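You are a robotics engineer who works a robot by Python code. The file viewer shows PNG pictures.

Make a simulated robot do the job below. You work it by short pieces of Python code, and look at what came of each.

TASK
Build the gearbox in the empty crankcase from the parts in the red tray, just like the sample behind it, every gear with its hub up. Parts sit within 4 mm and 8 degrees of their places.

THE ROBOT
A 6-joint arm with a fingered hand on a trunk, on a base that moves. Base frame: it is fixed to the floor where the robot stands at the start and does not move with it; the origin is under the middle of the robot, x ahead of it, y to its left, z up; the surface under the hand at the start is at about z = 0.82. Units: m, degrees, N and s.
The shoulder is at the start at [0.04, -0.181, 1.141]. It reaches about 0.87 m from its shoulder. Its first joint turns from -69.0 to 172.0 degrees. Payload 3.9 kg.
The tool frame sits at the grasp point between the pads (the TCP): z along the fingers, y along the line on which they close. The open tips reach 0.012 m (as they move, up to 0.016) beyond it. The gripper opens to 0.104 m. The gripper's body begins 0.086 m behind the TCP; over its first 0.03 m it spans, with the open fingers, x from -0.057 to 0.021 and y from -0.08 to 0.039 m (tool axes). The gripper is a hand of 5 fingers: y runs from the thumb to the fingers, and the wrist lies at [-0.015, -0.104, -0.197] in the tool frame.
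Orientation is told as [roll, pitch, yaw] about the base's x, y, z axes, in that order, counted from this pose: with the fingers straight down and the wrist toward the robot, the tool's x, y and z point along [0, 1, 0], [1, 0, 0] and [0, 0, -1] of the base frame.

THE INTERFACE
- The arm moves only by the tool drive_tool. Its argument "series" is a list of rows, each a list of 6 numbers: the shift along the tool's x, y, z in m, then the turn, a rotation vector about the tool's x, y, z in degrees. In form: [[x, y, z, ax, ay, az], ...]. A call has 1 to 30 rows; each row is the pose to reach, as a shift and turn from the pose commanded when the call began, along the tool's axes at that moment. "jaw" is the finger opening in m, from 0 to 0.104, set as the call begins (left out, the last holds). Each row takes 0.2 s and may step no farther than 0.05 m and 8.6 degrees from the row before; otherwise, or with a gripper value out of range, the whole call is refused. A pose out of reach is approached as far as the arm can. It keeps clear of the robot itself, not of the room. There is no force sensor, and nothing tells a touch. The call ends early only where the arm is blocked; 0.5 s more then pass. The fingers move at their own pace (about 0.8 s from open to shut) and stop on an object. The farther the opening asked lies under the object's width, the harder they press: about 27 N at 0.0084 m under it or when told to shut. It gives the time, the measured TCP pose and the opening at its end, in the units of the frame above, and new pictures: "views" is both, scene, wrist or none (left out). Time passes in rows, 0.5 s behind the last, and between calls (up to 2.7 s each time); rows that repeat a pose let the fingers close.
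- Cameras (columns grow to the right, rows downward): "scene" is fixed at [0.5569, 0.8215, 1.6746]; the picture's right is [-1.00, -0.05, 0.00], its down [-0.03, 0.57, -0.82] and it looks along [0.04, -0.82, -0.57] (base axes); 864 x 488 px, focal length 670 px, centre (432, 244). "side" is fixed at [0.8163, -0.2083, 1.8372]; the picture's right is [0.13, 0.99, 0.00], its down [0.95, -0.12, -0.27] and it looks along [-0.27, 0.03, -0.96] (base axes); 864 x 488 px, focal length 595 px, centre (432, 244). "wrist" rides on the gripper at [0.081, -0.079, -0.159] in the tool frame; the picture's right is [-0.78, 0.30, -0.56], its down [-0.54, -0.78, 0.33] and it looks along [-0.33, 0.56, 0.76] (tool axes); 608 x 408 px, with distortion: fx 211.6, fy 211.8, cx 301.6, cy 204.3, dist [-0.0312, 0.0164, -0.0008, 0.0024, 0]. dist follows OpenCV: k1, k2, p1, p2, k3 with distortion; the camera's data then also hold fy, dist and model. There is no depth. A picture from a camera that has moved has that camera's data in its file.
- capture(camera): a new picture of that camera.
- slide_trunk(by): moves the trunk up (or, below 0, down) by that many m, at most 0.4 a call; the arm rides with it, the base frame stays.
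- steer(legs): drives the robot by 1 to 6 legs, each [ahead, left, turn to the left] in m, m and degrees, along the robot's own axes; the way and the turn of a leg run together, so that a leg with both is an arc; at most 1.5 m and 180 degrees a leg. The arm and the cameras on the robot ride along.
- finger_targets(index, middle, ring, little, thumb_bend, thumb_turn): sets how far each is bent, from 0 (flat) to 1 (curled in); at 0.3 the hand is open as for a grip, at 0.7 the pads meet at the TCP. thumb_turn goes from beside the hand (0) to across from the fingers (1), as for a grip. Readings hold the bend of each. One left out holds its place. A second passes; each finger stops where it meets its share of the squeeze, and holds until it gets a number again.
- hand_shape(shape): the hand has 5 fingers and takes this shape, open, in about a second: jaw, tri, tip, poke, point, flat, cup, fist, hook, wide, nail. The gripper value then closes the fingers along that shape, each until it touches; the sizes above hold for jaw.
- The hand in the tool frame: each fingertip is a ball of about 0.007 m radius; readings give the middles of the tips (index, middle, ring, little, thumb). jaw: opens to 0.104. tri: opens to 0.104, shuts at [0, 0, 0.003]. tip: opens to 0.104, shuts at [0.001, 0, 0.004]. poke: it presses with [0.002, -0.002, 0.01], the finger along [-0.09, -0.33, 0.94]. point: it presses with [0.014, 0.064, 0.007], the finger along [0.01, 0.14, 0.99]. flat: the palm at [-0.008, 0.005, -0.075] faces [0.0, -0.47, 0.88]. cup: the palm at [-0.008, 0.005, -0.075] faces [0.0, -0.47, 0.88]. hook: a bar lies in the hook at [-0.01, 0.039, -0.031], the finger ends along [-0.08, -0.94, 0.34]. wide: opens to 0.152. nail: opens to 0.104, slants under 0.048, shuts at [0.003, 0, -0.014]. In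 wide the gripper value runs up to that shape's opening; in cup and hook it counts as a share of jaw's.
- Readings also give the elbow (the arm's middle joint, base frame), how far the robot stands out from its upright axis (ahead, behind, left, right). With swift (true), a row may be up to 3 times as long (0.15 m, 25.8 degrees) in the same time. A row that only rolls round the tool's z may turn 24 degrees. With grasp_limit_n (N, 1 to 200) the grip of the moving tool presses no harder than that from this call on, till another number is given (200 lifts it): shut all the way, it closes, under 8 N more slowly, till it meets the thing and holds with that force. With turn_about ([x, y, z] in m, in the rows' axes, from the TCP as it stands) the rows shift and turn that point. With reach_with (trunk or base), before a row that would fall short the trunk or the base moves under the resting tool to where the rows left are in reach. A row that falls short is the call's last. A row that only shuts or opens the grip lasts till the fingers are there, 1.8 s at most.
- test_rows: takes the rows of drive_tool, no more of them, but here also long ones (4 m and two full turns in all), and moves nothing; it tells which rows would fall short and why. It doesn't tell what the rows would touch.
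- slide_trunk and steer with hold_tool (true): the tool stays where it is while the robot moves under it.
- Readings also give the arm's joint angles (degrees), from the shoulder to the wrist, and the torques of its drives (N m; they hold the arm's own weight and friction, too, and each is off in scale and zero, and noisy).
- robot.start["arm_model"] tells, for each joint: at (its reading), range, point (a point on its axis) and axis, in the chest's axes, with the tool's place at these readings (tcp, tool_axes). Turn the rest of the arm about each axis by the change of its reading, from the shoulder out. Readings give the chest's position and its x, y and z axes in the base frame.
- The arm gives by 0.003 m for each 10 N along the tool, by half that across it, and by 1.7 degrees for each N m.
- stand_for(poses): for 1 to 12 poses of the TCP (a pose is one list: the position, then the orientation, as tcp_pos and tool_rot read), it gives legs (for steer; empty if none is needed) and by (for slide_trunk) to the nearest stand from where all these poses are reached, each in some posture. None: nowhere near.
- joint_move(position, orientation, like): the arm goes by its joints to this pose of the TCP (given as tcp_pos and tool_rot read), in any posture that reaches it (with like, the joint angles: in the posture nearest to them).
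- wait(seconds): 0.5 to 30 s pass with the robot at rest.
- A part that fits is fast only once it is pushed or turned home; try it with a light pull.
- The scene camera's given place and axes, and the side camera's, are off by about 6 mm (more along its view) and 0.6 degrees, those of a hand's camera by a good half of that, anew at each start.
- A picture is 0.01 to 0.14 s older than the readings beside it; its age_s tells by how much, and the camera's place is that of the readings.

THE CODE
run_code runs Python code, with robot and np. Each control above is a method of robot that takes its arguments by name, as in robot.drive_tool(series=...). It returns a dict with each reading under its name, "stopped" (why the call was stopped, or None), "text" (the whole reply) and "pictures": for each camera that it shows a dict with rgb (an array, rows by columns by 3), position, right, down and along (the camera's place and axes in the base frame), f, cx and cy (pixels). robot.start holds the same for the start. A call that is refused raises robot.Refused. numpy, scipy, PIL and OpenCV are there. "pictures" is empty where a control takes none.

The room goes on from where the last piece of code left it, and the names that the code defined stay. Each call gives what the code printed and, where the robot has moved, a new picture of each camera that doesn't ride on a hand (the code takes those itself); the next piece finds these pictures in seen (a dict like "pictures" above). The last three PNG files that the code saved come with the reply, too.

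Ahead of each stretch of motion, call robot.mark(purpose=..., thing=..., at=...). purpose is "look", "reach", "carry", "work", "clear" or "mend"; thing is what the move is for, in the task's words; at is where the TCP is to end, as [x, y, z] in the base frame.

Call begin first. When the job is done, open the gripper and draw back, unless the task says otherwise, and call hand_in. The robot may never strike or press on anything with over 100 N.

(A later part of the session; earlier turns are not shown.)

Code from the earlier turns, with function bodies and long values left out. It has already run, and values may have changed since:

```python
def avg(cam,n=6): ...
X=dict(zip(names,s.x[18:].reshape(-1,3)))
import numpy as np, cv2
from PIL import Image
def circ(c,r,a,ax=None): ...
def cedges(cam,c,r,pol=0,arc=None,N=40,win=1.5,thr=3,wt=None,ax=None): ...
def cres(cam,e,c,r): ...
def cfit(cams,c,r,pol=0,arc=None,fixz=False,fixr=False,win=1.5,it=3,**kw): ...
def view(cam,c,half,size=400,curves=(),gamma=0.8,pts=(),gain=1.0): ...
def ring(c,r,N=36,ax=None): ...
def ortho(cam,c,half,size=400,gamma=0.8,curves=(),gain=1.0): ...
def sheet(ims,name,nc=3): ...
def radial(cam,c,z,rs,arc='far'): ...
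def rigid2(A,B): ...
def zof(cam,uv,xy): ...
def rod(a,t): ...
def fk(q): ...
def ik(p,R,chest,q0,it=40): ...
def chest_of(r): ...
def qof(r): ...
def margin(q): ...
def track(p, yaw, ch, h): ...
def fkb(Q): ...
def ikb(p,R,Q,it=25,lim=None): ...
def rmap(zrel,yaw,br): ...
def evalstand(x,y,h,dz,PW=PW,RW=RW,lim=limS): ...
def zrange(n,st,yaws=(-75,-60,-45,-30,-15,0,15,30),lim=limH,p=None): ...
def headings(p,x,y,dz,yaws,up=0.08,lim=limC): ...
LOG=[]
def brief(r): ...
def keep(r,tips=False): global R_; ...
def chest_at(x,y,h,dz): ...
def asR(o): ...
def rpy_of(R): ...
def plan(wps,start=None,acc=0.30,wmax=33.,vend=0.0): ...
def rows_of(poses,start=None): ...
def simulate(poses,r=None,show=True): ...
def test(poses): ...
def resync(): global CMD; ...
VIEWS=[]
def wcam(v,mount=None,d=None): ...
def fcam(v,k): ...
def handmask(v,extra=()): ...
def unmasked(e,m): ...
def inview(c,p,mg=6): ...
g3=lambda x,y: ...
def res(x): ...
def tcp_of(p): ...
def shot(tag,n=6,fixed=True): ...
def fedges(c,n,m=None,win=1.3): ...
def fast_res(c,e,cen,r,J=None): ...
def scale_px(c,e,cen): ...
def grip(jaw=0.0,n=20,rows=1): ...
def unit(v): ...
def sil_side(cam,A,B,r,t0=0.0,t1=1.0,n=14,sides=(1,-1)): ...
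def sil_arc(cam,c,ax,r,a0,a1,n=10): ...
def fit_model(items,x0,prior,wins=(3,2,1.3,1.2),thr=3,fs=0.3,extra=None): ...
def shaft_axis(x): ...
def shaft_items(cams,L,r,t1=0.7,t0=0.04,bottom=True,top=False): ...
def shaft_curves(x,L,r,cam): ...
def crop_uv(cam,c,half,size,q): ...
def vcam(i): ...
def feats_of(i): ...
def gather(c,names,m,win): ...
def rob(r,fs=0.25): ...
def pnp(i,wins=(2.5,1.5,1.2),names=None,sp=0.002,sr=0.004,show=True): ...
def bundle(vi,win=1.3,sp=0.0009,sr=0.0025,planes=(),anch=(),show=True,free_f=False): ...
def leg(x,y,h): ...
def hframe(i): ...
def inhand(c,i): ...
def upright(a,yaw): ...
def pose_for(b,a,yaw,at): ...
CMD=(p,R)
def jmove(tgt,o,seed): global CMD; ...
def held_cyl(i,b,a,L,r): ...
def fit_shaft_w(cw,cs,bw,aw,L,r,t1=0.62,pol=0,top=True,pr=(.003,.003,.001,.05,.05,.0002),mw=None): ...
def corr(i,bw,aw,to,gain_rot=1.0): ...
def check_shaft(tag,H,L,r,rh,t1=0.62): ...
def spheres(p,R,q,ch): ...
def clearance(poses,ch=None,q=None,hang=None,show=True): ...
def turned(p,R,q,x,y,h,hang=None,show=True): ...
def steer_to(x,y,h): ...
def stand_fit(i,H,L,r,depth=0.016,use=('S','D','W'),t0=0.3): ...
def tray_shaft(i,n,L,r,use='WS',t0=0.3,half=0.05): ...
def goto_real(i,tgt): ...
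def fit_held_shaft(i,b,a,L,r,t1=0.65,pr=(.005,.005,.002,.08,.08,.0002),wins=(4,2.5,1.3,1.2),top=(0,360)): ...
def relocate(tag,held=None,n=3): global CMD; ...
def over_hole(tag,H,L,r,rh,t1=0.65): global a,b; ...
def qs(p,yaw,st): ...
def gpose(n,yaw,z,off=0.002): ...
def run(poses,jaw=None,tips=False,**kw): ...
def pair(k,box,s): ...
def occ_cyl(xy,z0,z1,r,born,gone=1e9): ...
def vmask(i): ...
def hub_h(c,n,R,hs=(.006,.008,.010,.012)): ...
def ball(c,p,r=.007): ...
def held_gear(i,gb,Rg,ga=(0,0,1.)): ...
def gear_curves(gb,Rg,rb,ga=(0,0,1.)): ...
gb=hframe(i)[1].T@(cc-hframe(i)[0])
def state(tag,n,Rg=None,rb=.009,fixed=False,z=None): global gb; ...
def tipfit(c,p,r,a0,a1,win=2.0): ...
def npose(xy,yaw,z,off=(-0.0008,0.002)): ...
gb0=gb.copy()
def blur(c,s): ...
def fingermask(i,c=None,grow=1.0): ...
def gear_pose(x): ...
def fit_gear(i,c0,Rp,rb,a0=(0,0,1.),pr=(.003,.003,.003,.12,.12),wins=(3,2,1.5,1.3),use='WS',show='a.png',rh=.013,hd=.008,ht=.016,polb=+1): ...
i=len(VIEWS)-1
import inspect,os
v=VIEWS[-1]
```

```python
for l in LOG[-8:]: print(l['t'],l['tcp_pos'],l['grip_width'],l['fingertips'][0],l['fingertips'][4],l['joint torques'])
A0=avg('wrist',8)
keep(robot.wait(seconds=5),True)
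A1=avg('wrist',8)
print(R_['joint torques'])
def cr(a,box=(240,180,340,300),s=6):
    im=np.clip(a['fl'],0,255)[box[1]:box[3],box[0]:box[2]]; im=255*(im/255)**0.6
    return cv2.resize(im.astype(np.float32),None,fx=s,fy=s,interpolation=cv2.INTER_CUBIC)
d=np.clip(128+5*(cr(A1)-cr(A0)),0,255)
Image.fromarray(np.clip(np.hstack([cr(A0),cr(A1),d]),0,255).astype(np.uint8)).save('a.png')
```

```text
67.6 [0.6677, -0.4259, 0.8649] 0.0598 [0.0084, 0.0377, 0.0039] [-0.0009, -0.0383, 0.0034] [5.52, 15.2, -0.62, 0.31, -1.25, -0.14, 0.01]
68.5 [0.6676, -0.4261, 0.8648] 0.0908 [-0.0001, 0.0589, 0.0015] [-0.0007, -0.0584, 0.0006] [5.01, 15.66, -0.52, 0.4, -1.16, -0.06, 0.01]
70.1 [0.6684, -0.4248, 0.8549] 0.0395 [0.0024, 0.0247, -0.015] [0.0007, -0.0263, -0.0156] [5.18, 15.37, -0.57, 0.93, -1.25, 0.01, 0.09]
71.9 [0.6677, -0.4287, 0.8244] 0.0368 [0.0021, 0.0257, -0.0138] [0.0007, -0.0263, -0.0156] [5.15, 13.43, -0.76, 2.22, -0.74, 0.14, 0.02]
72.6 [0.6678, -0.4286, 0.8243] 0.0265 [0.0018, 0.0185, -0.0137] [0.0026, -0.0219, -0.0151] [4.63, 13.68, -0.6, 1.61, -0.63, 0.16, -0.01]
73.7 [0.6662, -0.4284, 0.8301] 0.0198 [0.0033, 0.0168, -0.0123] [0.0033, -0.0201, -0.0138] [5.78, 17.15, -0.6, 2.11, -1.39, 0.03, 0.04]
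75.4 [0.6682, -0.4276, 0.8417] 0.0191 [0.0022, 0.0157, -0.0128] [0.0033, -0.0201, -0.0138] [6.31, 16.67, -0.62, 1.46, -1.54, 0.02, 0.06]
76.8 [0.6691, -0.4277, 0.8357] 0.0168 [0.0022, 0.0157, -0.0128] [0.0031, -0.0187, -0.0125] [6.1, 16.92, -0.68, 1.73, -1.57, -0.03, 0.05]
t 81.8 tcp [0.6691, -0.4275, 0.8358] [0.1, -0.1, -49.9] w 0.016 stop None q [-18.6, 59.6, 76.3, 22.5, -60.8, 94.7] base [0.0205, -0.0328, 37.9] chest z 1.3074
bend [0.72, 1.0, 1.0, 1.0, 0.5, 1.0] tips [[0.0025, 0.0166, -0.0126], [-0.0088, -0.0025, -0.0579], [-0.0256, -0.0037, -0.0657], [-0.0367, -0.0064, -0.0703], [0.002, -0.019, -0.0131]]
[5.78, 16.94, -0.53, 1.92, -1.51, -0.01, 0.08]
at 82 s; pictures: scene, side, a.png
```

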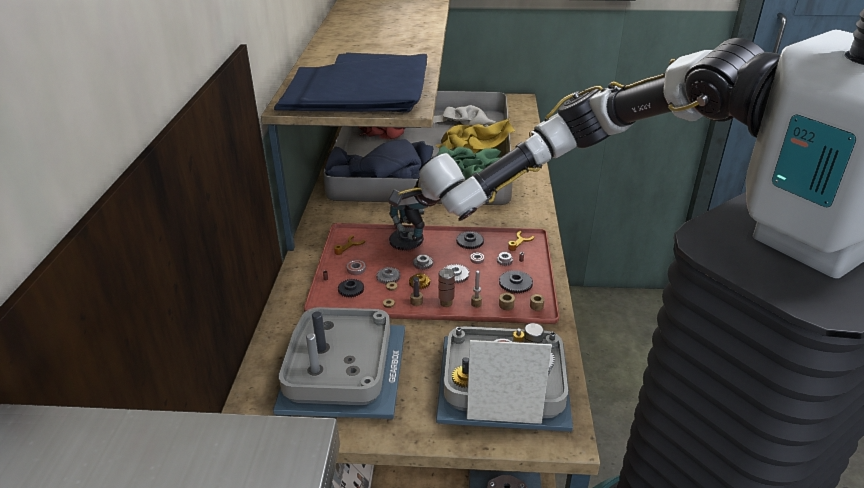

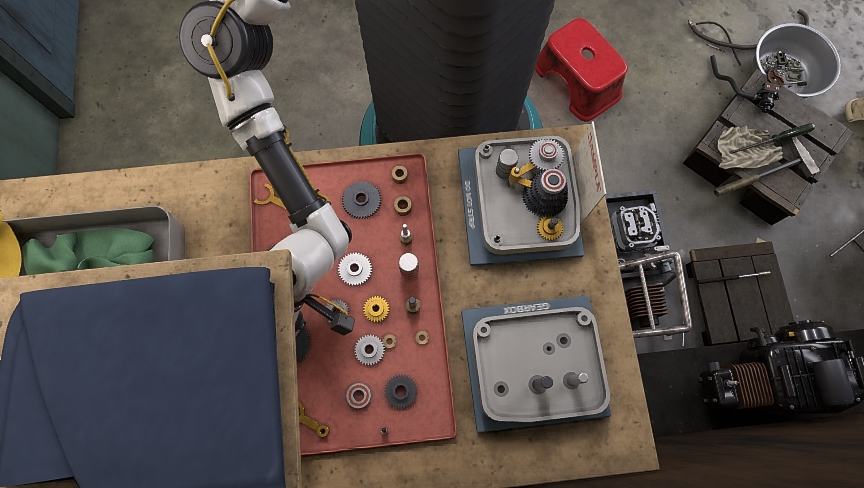

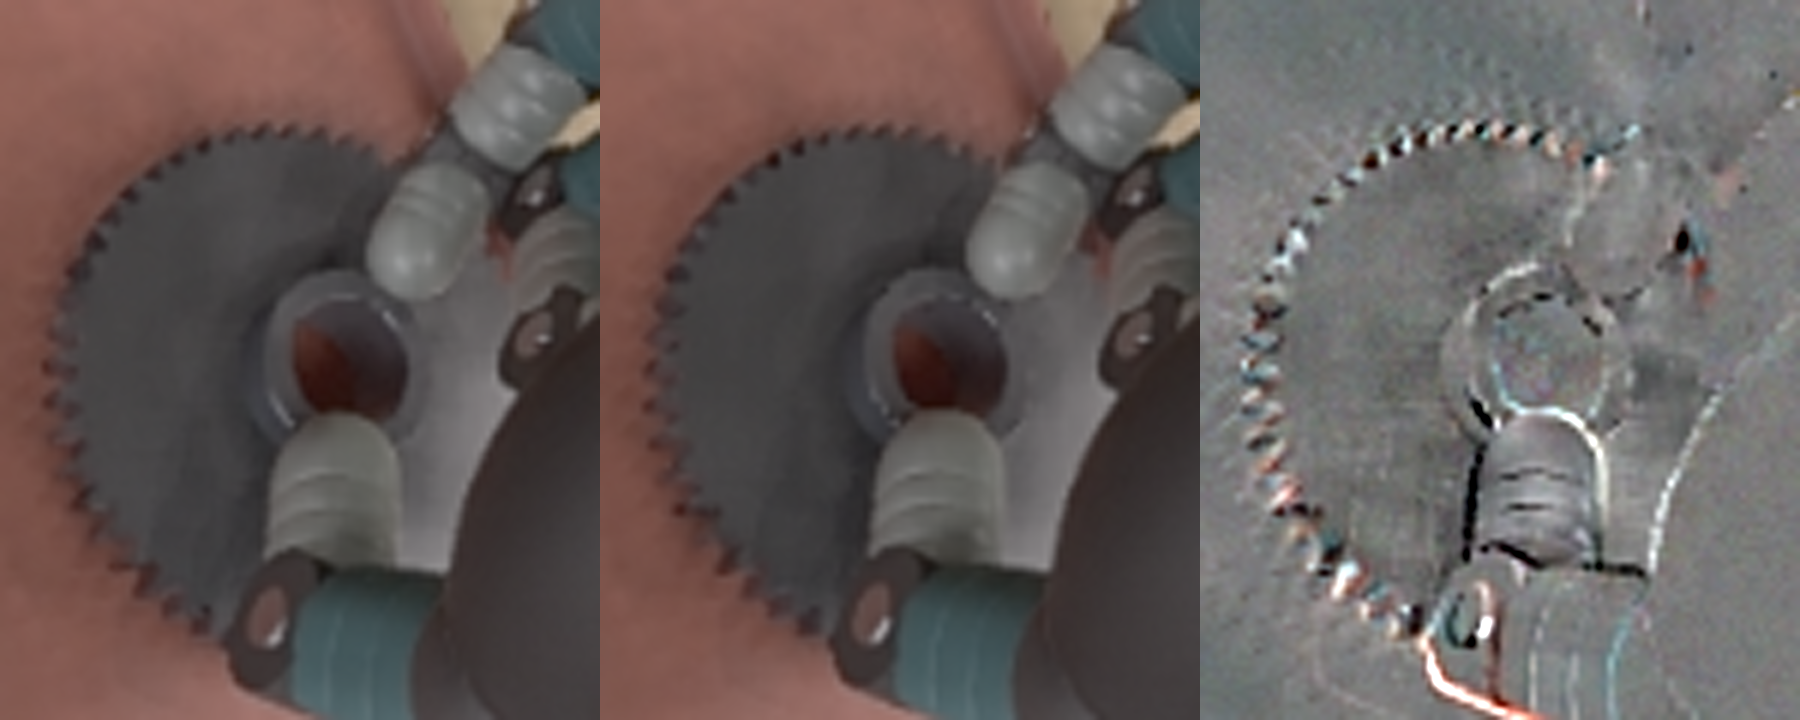

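```python
S0=avg('scene',12); A0=avg('wrist',12)
keep(robot.wait(seconds=8),True)
S1=avg('scene',12); A1=avg('wrist',12)
print(R_['joint torques'])
d=np.clip(128+5*(cr(A1)-cr(A0)),0,255)
Image.fromarray(np.clip(np.hstack([cr(A0),cr(A1),d]),0,255).astype(np.uint8)).save('a.png')
bx=(380,205,430,260)
d=np.clip(128+5*(cr(S1,bx,12)-cr(S0,bx,12)),0,255)
Image.fromarray(np.clip(np.hstack([cr(S0,bx,12),cr(S1,bx,12),d]),0,255).astype(np.uint8)).save('b.png')
```

```text
t 89.8 tcp [0.6692, -0.4276, 0.8358] [0.1, -0.1, -49.9] w 0.0159 stop None q [-18.6, 59.6, 76.3, 22.5, -60.8, 94.7] base [0.0205, -0.0328, 37.9] chest z 1.3074
bend [0.72, 1.0, 1.0, 1.0, 0.5, 1.0] tips [[0.0025, 0.0166, -0.0126], [-0.0088, -0.0025, -0.0579], [-0.0256, -0.0037, -0.0657], [-0.0367, -0.0064, -0.0703], [0.002, -0.019, -0.0131]]
[5.89, 16.9, -0.61, 1.83, -1.49, 0.03, 0.05]
at 90 s; pictures: scene, side, a.png, b.png
```

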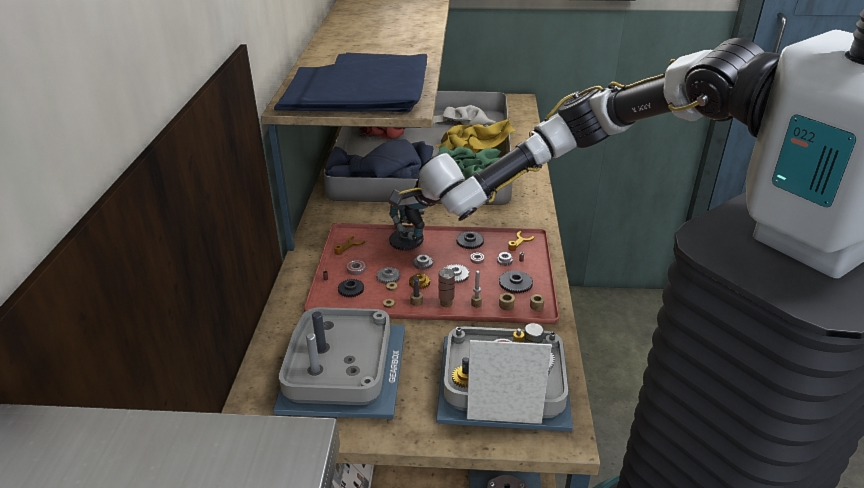

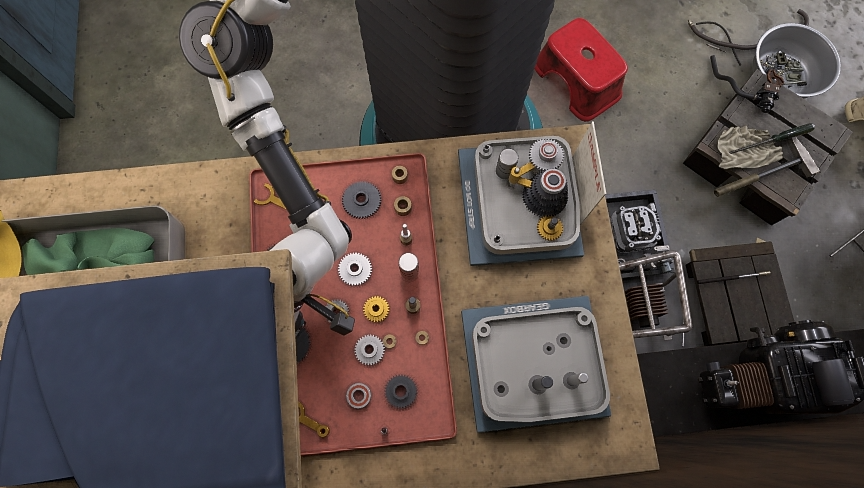

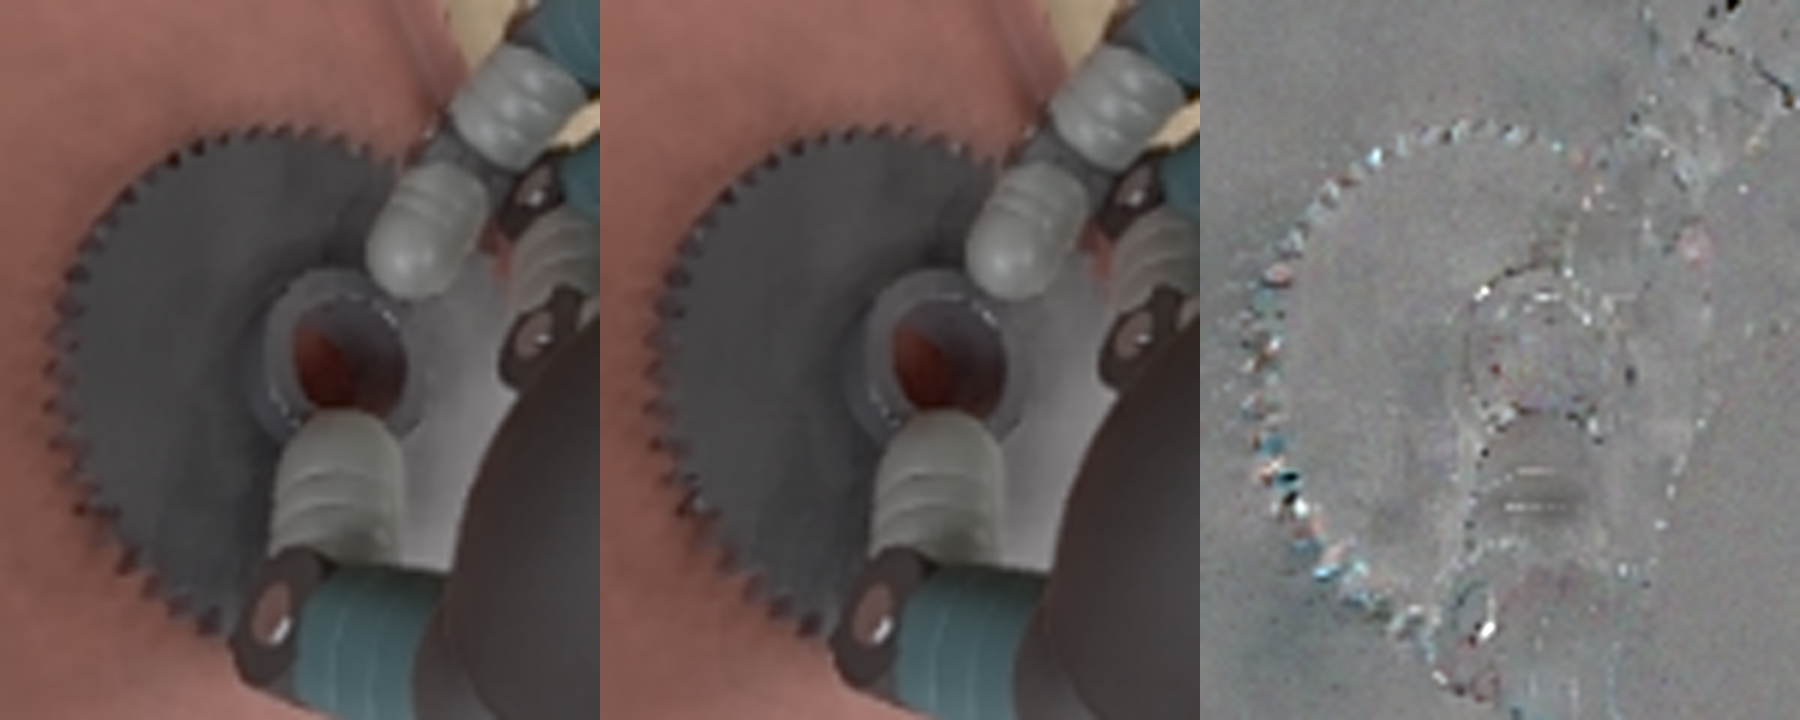

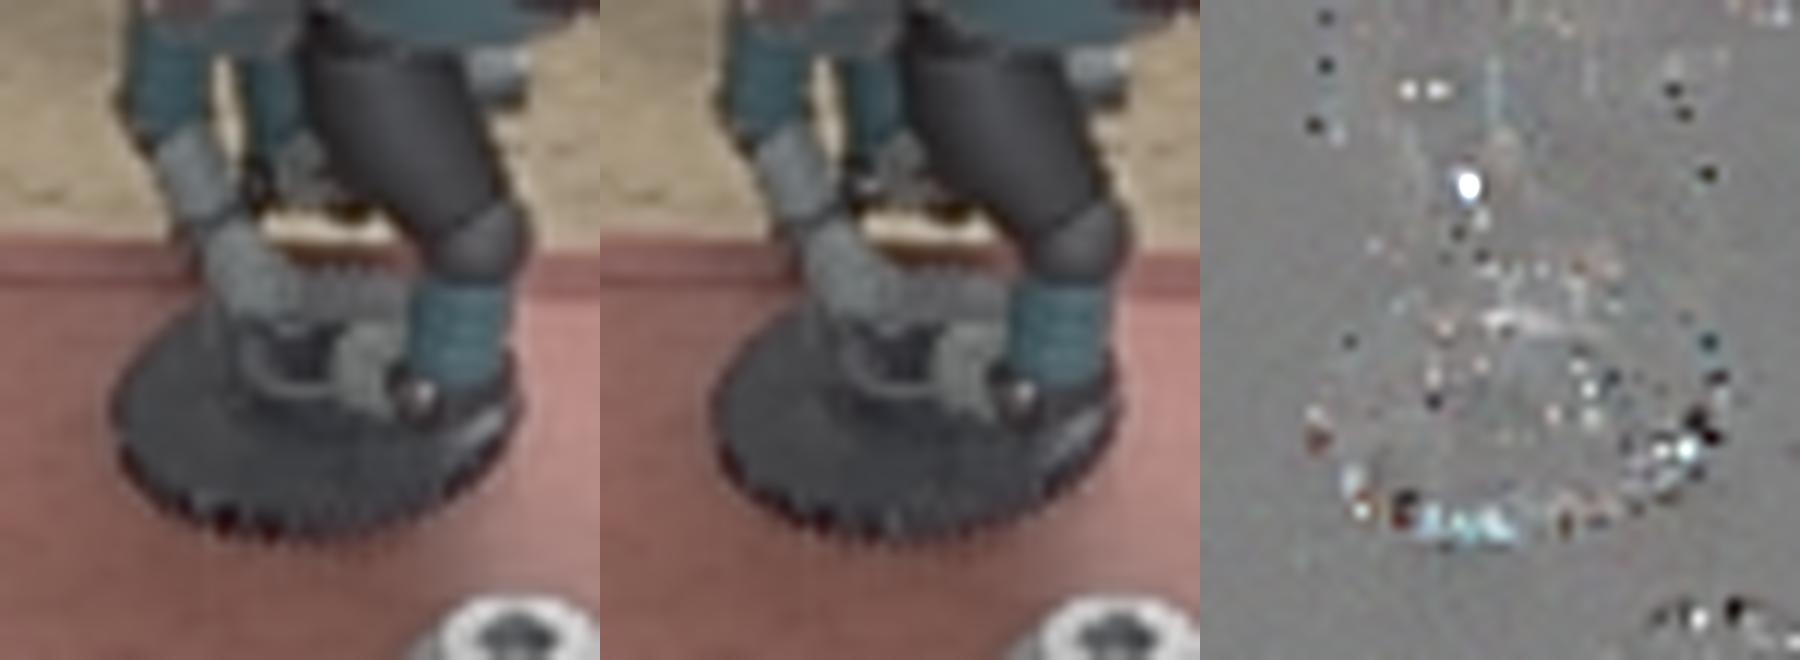

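```python
robot.mark(purpose='carry',thing='largest dark gear',at=[0.79,-0.026,0.96])
p,R=CMD
run([(p+[0,0,dz],R) for dz in (0.004,0.010,0.016)],tips=True)
v=shot('d1_up16',8); i=len(VIEWS)-1; pnp(i); print(vcam(i).tcp[0],R_['joint torques'])
A2=v['W']; S2=v['S']
d=np.clip(128+5*(cr(A2)-cr(A1)),0,255)
Image.fromarray(np.clip(np.hstack([cr(A1),cr(A2),d]),0,255).astype(np.uint8)).save('a.png')
Image.fromarray(np.clip(np.hstack([cr(S1,bx,12),cr(S2,bx,12)]),0,255).astype(np.uint8)).save('b.png')
```

```text
t 90.8 tcp [0.6674, -0.4288, 0.8504] [0.1, -0.1, -49.9] w 0.0159 stop None q [-23.5, 64.4, 80.1, 26.1, -60.7, 98.8] base [0.0205, -0.0328, 37.9] chest z 1.3074
bend [0.72, 1.0, 1.0, 1.0, 0.5, 1.0] tips [[0.0025, 0.0166, -0.0126], [-0.0088, -0.0025, -0.0579], [-0.0256, -0.0037, -0.0657], [-0.0367, -0.0064, -0.0703], [0.002, -0.019, -0.0131]]
  off cmd mm [ 0.1 -1.1 -0.8] deg [-0.01 -0.14  0.1 ]
  view 37 d1_up16 settled [ 0.6676 -0.4288  0.8498] [  0.14   0.11 -49.88] off cmd mm [ 0.3 -1.1 -1.3]
  pnp 37 mm [0.16 1.19 0.45] deg [-0.06 -0.03  0.  ] sd [0.06 0.05 0.11] {'d3': (20, 0.08), 's2': (32, 0.15), 'bL': (32, 0.11), 'fk2': (29, 0.13), 's3b': (32, 0.16)}
[ 0.6677 -0.4276  0.8503] [5.8, 16.84, -0.64, 1.36, -1.51, -0.12, 0.07]
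at 91 s; pictures: scene, side, a.png, b.png
```

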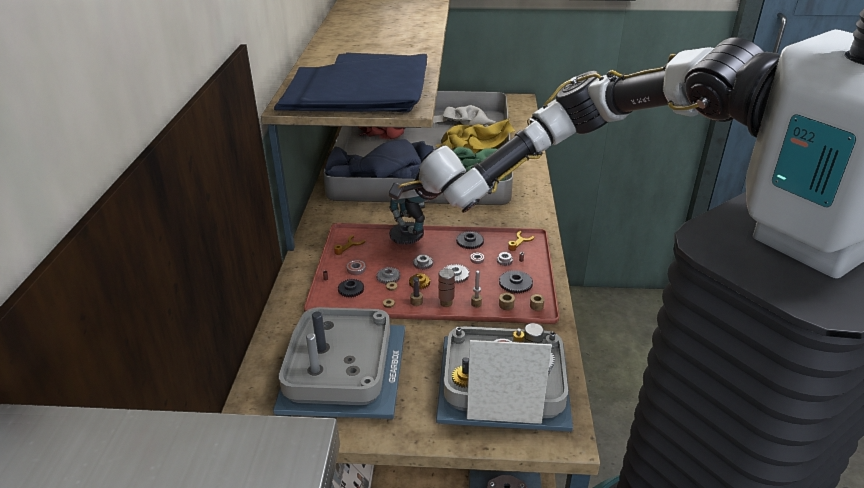

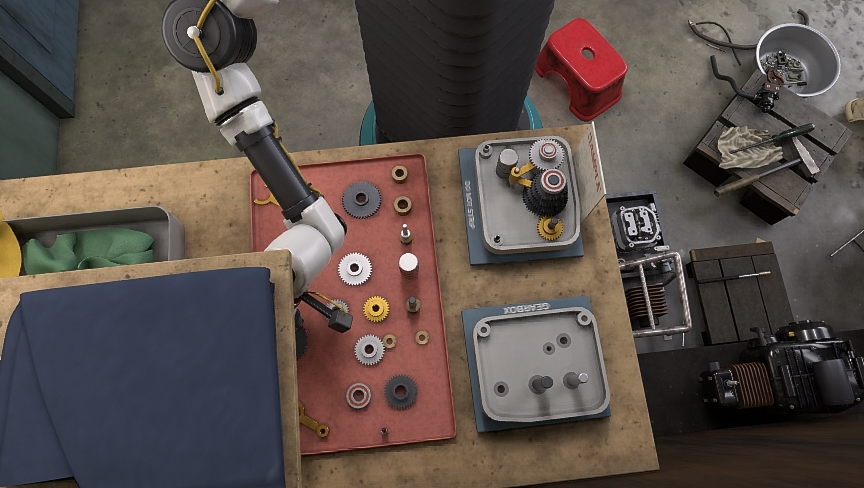

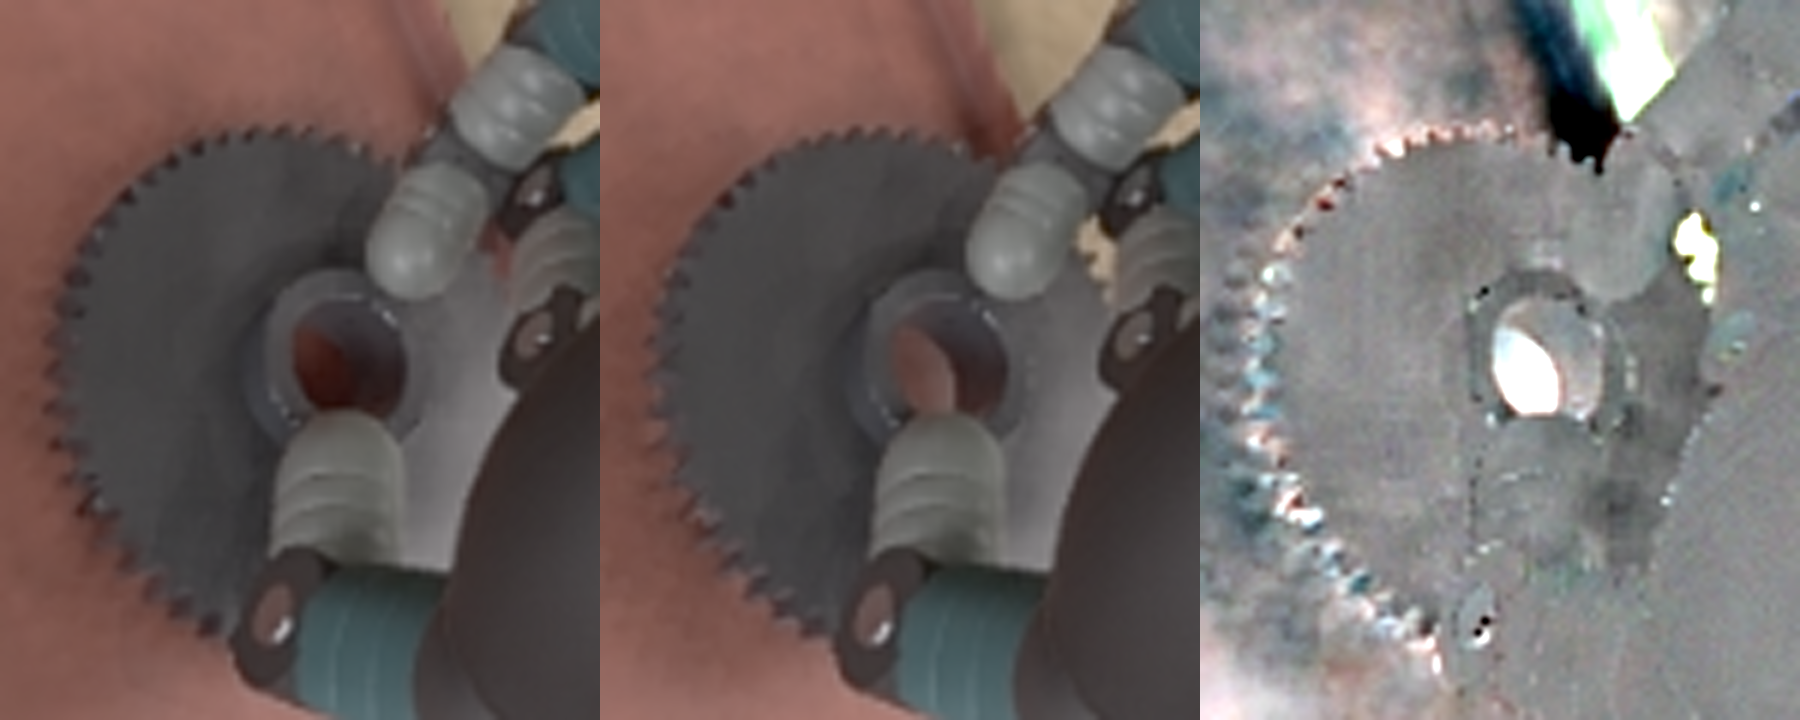

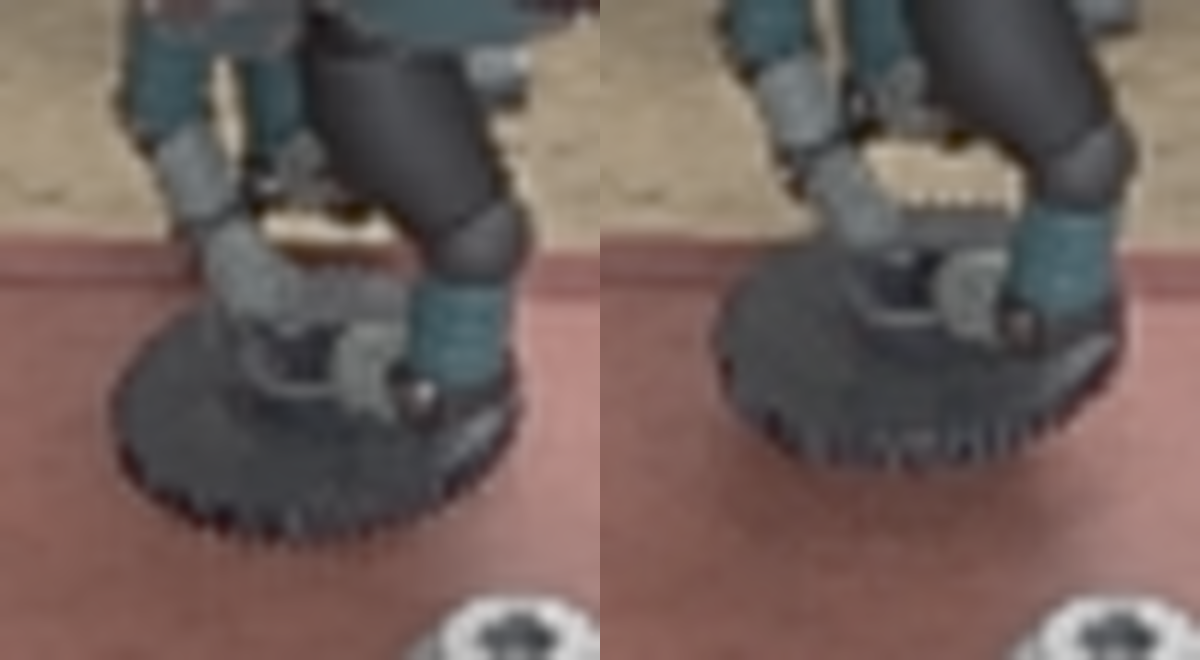

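```python
v=VIEWS[37]; v['S']=avg('scene',10); v['D']=avg('side',10)
xo=stand_fit(37,X['h_out'],0.091,0.0085,0.015,use=('S','D'))
xi=stand_fit(37,X['h_in'],0.091,0.007,0.015,use=('S','D'))
ims=[]
for x,r in ((xo,.0085),(xi,.007)):
    b,a=shaft_axis(x); top=b+0.091*a
    for k in 'SD':
        c=fcam(v,k); ims.append(view(c,top,0.018,400,[ring(top,r,20)],gamma=0.8,gain=1.2))
sheet(ims,'b.png',4)
for yaw in (-15,0,15,30):
    print(yaw,[np.round(qs(np.array([0.7907,-0.0258,z]),yaw,(0.0205,-0.0328,37.9,0.164))) for z in (0.975,0.92)])
```

```text
top [ 0.7905 -0.0255  0.9417] off mm [-0.16  0.35 76.48] tilt [-0.02  0.28] r 0.0086 [(27, 0.37), (9, 0.13), (27, 0.52), (9, 0.16)]
top [0.7909 0.0277 0.9409] off mm [-0.5  -0.36 75.6 ] tilt [-0.32 -0.25] r 0.0075 [(25, 0.24), (8, 0.36), (22, 0.5), (9, 0.42)]
-15 [array([ 45,  18,  57, -12, -76,  43]), array([ 44,  17,  49, -14, -67,  47])]
0 [array([ 43,  21,  62,  -1, -73,  28]), array([ 41,  19,  55,  -3, -64,  30])]
15 [array([ 41,  24,  65,  11, -71,  12]), array([ 40,  23,  57,  10, -62,  12])]
30 [array([ 42,  27,  63,  24, -71,  -5]), array([ 41,  26,  56,  24, -62,  -7])]
at 91 s; pictures: a.png, b.png
```

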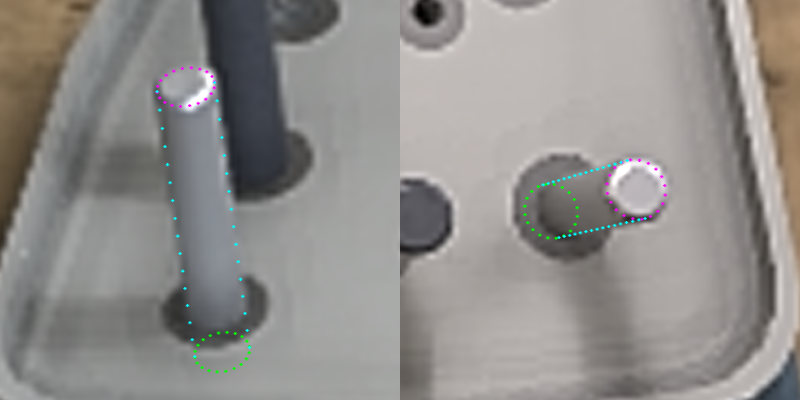

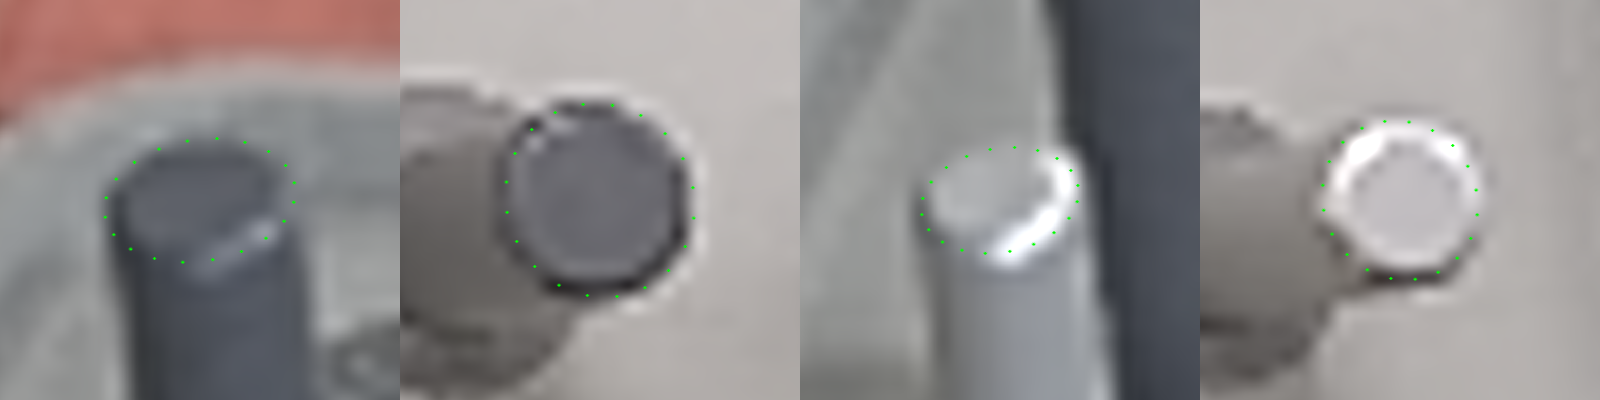

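```python
X['t_out']=shaft_axis(xo)[0]+0.091*shaft_axis(xo)[1]; X['t_in']=shaft_axis(xi)[0]+0.091*shaft_axis(xi)[1]
TOP={'out':X.pop('t_out'),'in':X.pop('t_in')}
pt,RH=hframe(37)
c,a=fit_gear(37,pt+RH@[-0.001,0.002,0.007],0.038,0.0091,pr=(.002,.002,.001,.05,.05))
gb=RH.T@(c-pt); print('in hand',gb,RH.T@a)
tg=np.r_[TOP['out'][:2]-gb[:2],0.960]
P=plan([([0.675,-0.40,0.868],-48,0.08,0.03),([0.705,-0.31,0.878],-36,0.15,0.05),([0.775,-0.14,0.972],-8,0.15,0.05),(tg+[0,0,0.012],0,0.10,0.008),(tg,0,0.03)],acc=0.2)
clearance(P,hang=(0.0,0.04)); t=robot.test_rows(series=rows_of(P[:30])); print(t['text'])
```

```text
gear [ 0.6693 -0.4234  0.8582] tilt [3.03 3.78] dR [0.16 0.23] sd [0.1  0.38 0.47] [1.03 0.85] [(19, 0.32), (9, 0.5), (11, 0.65), (6, 0.47), (16, 0.42), (14, 0.5), (29, 0.35), (5, 0.85)]
in hand [-0.0022  0.004   0.0079] [-0.017   0.0848  0.9963]
rows 20 err 0.0 qmin [-22.  21.  61.  -1. -77.  28.] qmax [ 42.  63.  83.  26. -62.  97.] qend [ 42.  21.  61.  -1. -71.  28.] near {'shelf': (0.02, 2, 10), 'bracket': (0.017, 1, 10)}
every row is in reach
fingertips at the last pose, as now bent (base frame): [[0.809, -0.028, 0.973], [0.79, -0.039, 1.02], [0.789, -0.055, 1.027], [0.787, -0.067, 1.031], [0.774, -0.028, 0.974]]
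at 91 s; pictures: scene, side, a.png
```

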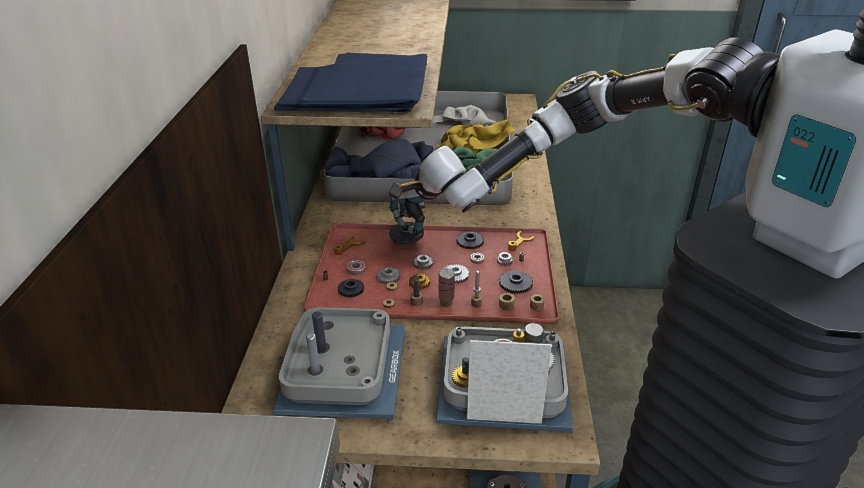

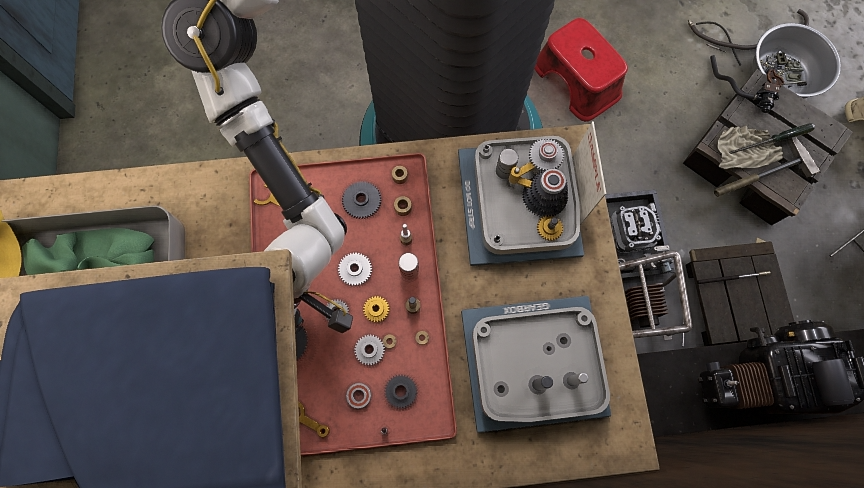

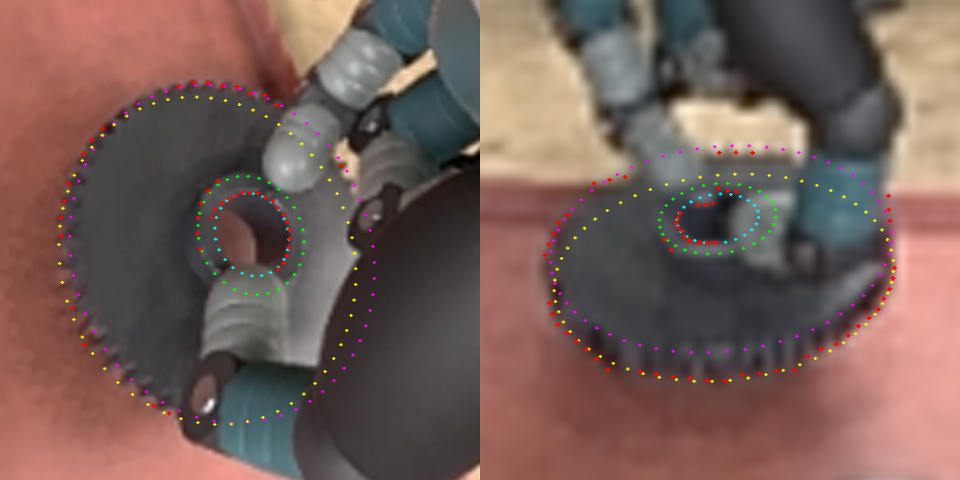

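```python
tg=np.r_[TOP['out'][:2]-[-0.0015,0.003],0.961]
P=plan([([0.672,-0.395,0.868],-48,0.07,0.03),([0.700,-0.305,0.878],-37,0.14,0.05),([0.775,-0.14,0.974],-8,0.14,0.05),(tg+[0,0,0.012],0,0.10,0.008),(tg,0,0.03)],acc=0.18)
clearance(P,hang=(0.0,0.04))
run(P,tips=True)
v=shot('d1_over',8); i=len(VIEWS)-1
def held_disc(i,gb,R,h=0.016):
    pt,RH=hframe(i); c=pt+RH@gb; return [np.vstack([ring(c+[0,0,-h],R,20),ring(c+[0,0,-0.006],R,20),ring(c,min(R,0.014),20)])]
v['held']=held_disc(i,gb,0.042); pnp(i); print(vcam(i).tcp[0],R_['joint torques'])
pt,RH=hframe(i)
c,a=fit_gear(i,pt+RH@gb,0.038,0.0091,a0=RH@[0,0.04,1],pr=(.002,.002,.001,.06,.06),use='WSD')
print('in hand',RH.T@(c-pt),RH.T@a,'shaft',TOP['out'])
Image.fromarray(np.clip(v['W']['fl'],0,255).astype(np.uint8)).resize((1216,816),Image.LANCZOS).save('b.png')
```

```text
rows 22 err 0.0 qmin [-22.  21.  61.  -2. -78.  28.] qmax [ 42.  63.  84.  26. -62.  97.] qend [ 42.  21.  61.  -2. -71.  29.] near {'shelf': (0.021, 3, 10), 'bracket': (0.019, 1, 10)}
t 96.2 tcp [0.7942, -0.0308, 0.963] [0.0, -0.2, -0.1] w 0.0159 stop None q [41.0, 21.1, 63.0, -1.1, -71.8, 28.6] base [0.0205, -0.0328, 37.9] chest z 1.3074
bend [0.72, 1.0, 1.0, 1.0, 0.5, 1.0] tips [[0.0025, 0.0166, -0.0126], [-0.0088, -0.0025, -0.0579], [-0.0256, -0.0037, -0.0657], [-0.0367, -0.0064, -0.0703], [0.002, -0.019, -0.0131]]
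  off cmd mm [ 2.2 -2.3  2. ] deg [-0.  -0.2 -0.1]
  view 38 d1_over settled [ 0.7929 -0.0297  0.9616] [-0.06 -0.15  0.  ] off cmd mm [ 0.9 -1.2  0.6]
  pnp 38 mm [ 0.49 -0.72 -0.45] deg [ 0.   -0.1  -0.08] sd [0.15 0.07 0.21] {'h_out': (11, 0.09), 'h_in': (22, 0.08), 'h_rod': (32, 0.09), 'h_drum': (32, 0.06), 'h_dA': (32, 0.21), 'h_dB': (32, 0.24), 'd4': (32, 0.08), 'ringA': (32, 0.05), 'ringB': (32, 0.13), 'bL': (32, 0.11), 's3b': (32, 0.13)}
[ 0.7934 -0.0305  0.9611] [20.35, 6.9, -0.61, 8.82, -1.28, 0.93, 0.02]
  gear [ 0.7927 -0.0271  0.9681] tilt [1.42 2.19] dR [ 0.05 -0.52] sd [0.17 0.19 0.32] [0.66 0.72] [(23, 0.48), (10, 0.55), (18, 0.6), (6, 0.48), (26, 0.39), (14, 0.56), (29, 0.4), (6, 0.6), (0, None), (0, None), (0, None), (0, None)]
in hand [-0.0006  0.0033  0.007 ] [0.0291 0.0371 0.9989] shaft [ 0.7905 -0.0255  0.9417]
at 96 s; pictures: scene, side, a.png, b.png
```

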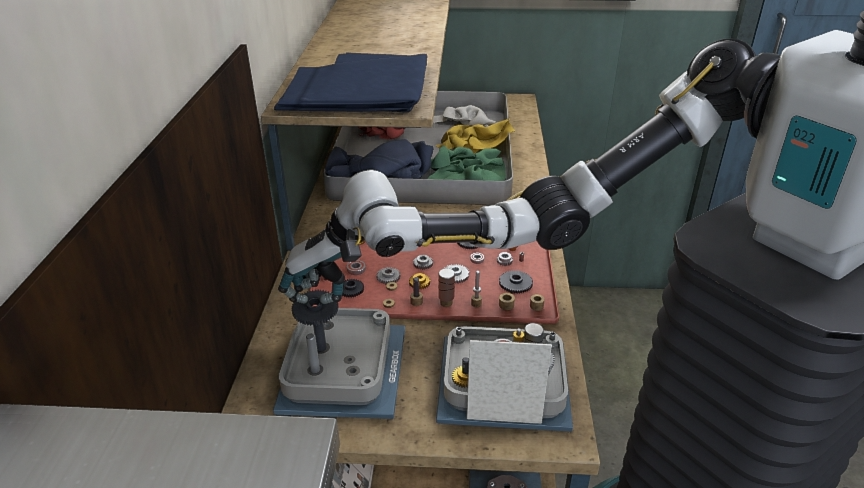

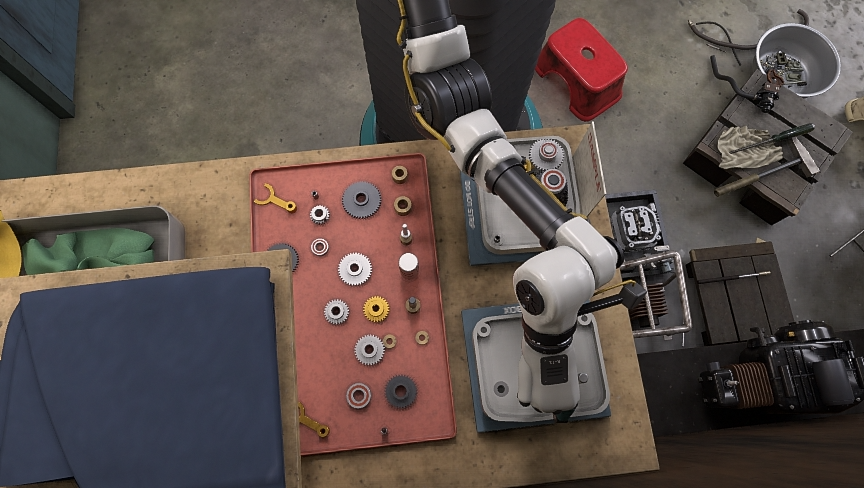

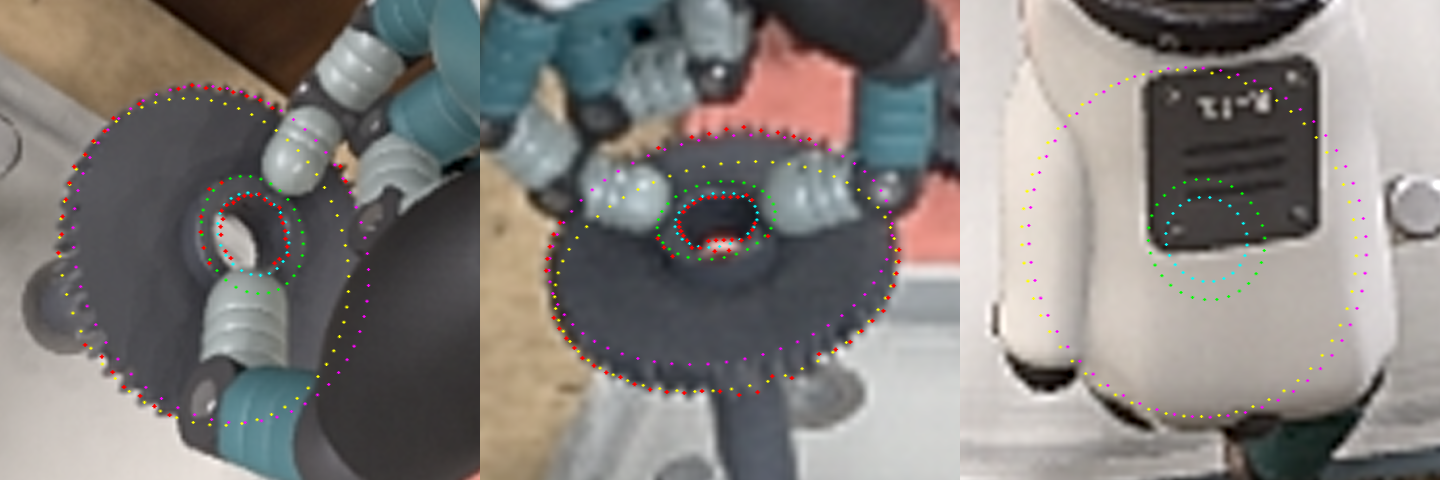

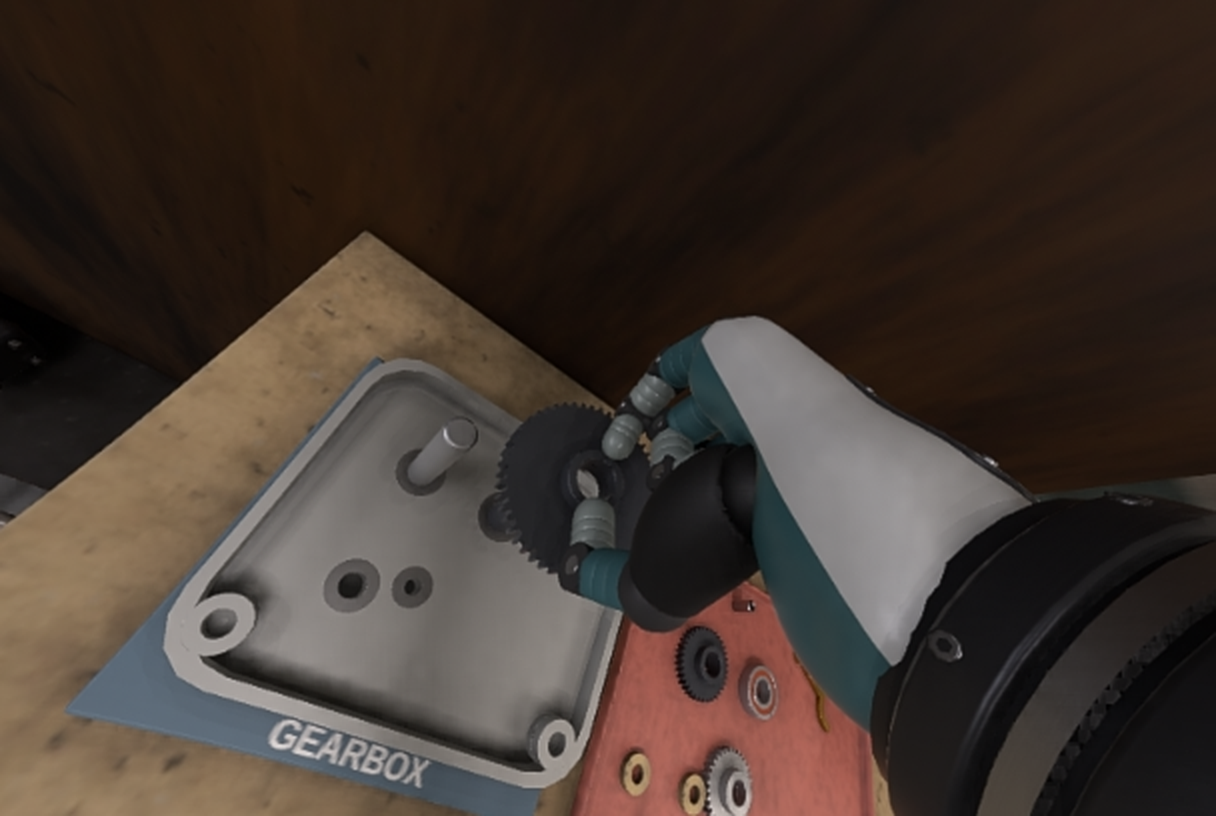

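```python
def fit_gear(i,c0,Rp,rb,a0=(0,0,1.),pr=(.002,.002,.001,.06,.06),wins=(3,2,1.5,1.3),use='WS',show='a.png',rh=.013,hd=.008,ht=.016,extra=None,lens=True):
    """c0: middle of the hub's top (world). returns its place and axis in the world"""
    v=VIEWS[i]; it=[]; cams=[]; own=[]
    for j,k in enumerate(use):
        c=vcam(i) if k=='W' else fcam(v,k); m=fingermask(i,c); cams.append((c,m)); cb=blur(c,1.7) if k=='W' else blur(c,0.7); sg=1 if k=='W' else 1.4; n0=len(it)
        G=lambda x,d:(gear_pose(x)[0]-d*gear_pose(x)[1],gear_pose(x)[1])
        it.append((cb,m,lambda x,c:sil_arc(c,*G(x,hd),Rp+x[5],95,265,30),0,None,0.7*sg))
        it.append((cb,m,lambda x,c:sil_arc(c,*G(x,ht),Rp+x[5],-85,85,30),0,None,0.7*sg))
        it.append((c,m,lambda x,c:sil_arc(c,*G(x,0.0002),rb+0.0002+x[6],80,280,18),0,None,0.4*sg))
        if k=='W' and lens:
            it.append((c,m,lambda x,c:sil_arc(c,*G(x,0.0004),rb+x[6],-50,50,10),0,None,0.3*sg))
            it.append((c,m,lambda x,c:sil_arc(c,*G(x,ht-0.0004),rb+x[6],135,225,10),0,None,0.3*sg))
        else: it.append((c,m,lambda x,c:sil_arc(c,*G(x,0.0002),rb+0.0002+x[6],-70,70,12),0,None,0.4*sg))
        if rh: it.append((c,m,lambda x,c:sil_arc(c,*G(x,0.0002),rh-0.0002,-80,80,12),0,None,0.6*sg))
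        own.append(range(n0,len(it)))
    x,sd,st,E=fit_model(it,[*c0,a0[0]/a0[2],a0[1]/a0[2],0,0],list(pr)+[.0008,.00015],wins=wins,thr=1.5)
    c,a=gear_pose(x); print('  gear',np.round(c,4),'tilt',np.round(np.degrees(x[3:5]),2),'dR',np.round(x[5:]*1000,2),'sd',np.round(sd[:3]*1000,2),np.round(np.degrees(sd[3:5]),2),st)
    if show:
        sheet([view(cm,c-.006*a,Rp*1.3+.004,640,[ring(c,rh or Rp,30,a),ring(c-hd*a,Rp,60,a),ring(c,rb,24,a),ring(c-ht*a,Rp,60,a)]+([extra] if extra is not None else []),gain=1.3,pts=np.vstack([E[q] for q in own[j]])) for j,(cm,m) in enumerate(cams)],show,len(cams))
    return c,a
c,a=fit_gear(i,c,0.038,0.0091,a0=a)
gb=RH.T@(c-pt); ga=RH.T@a; print('in hand',gb,ga,'bottom-shaft mm',np.round((c-0.016*a-TOP['out'])*1000,2))
```

```text
gear [ 0.7923 -0.027   0.9678] tilt [-1.2   4.77] dR [-0.13 -0.1 ] sd [0.22 0.26 0.43] [0.58 0.6 ] [(10, 0.6), (13, 0.69), (14, 0.55), (7, 0.13), (8, 0.15), (6, 0.8), (14, 0.25), (28, 0.48), (12, 0.38), (9, 0.62), (6, 0.66)]
in hand [-0.0011  0.0034  0.0067] [-0.0166  0.0819  0.9965] bottom-shaft mm [ 2.11 -2.85 10.08]
at 96 s; pictures: a.png
```

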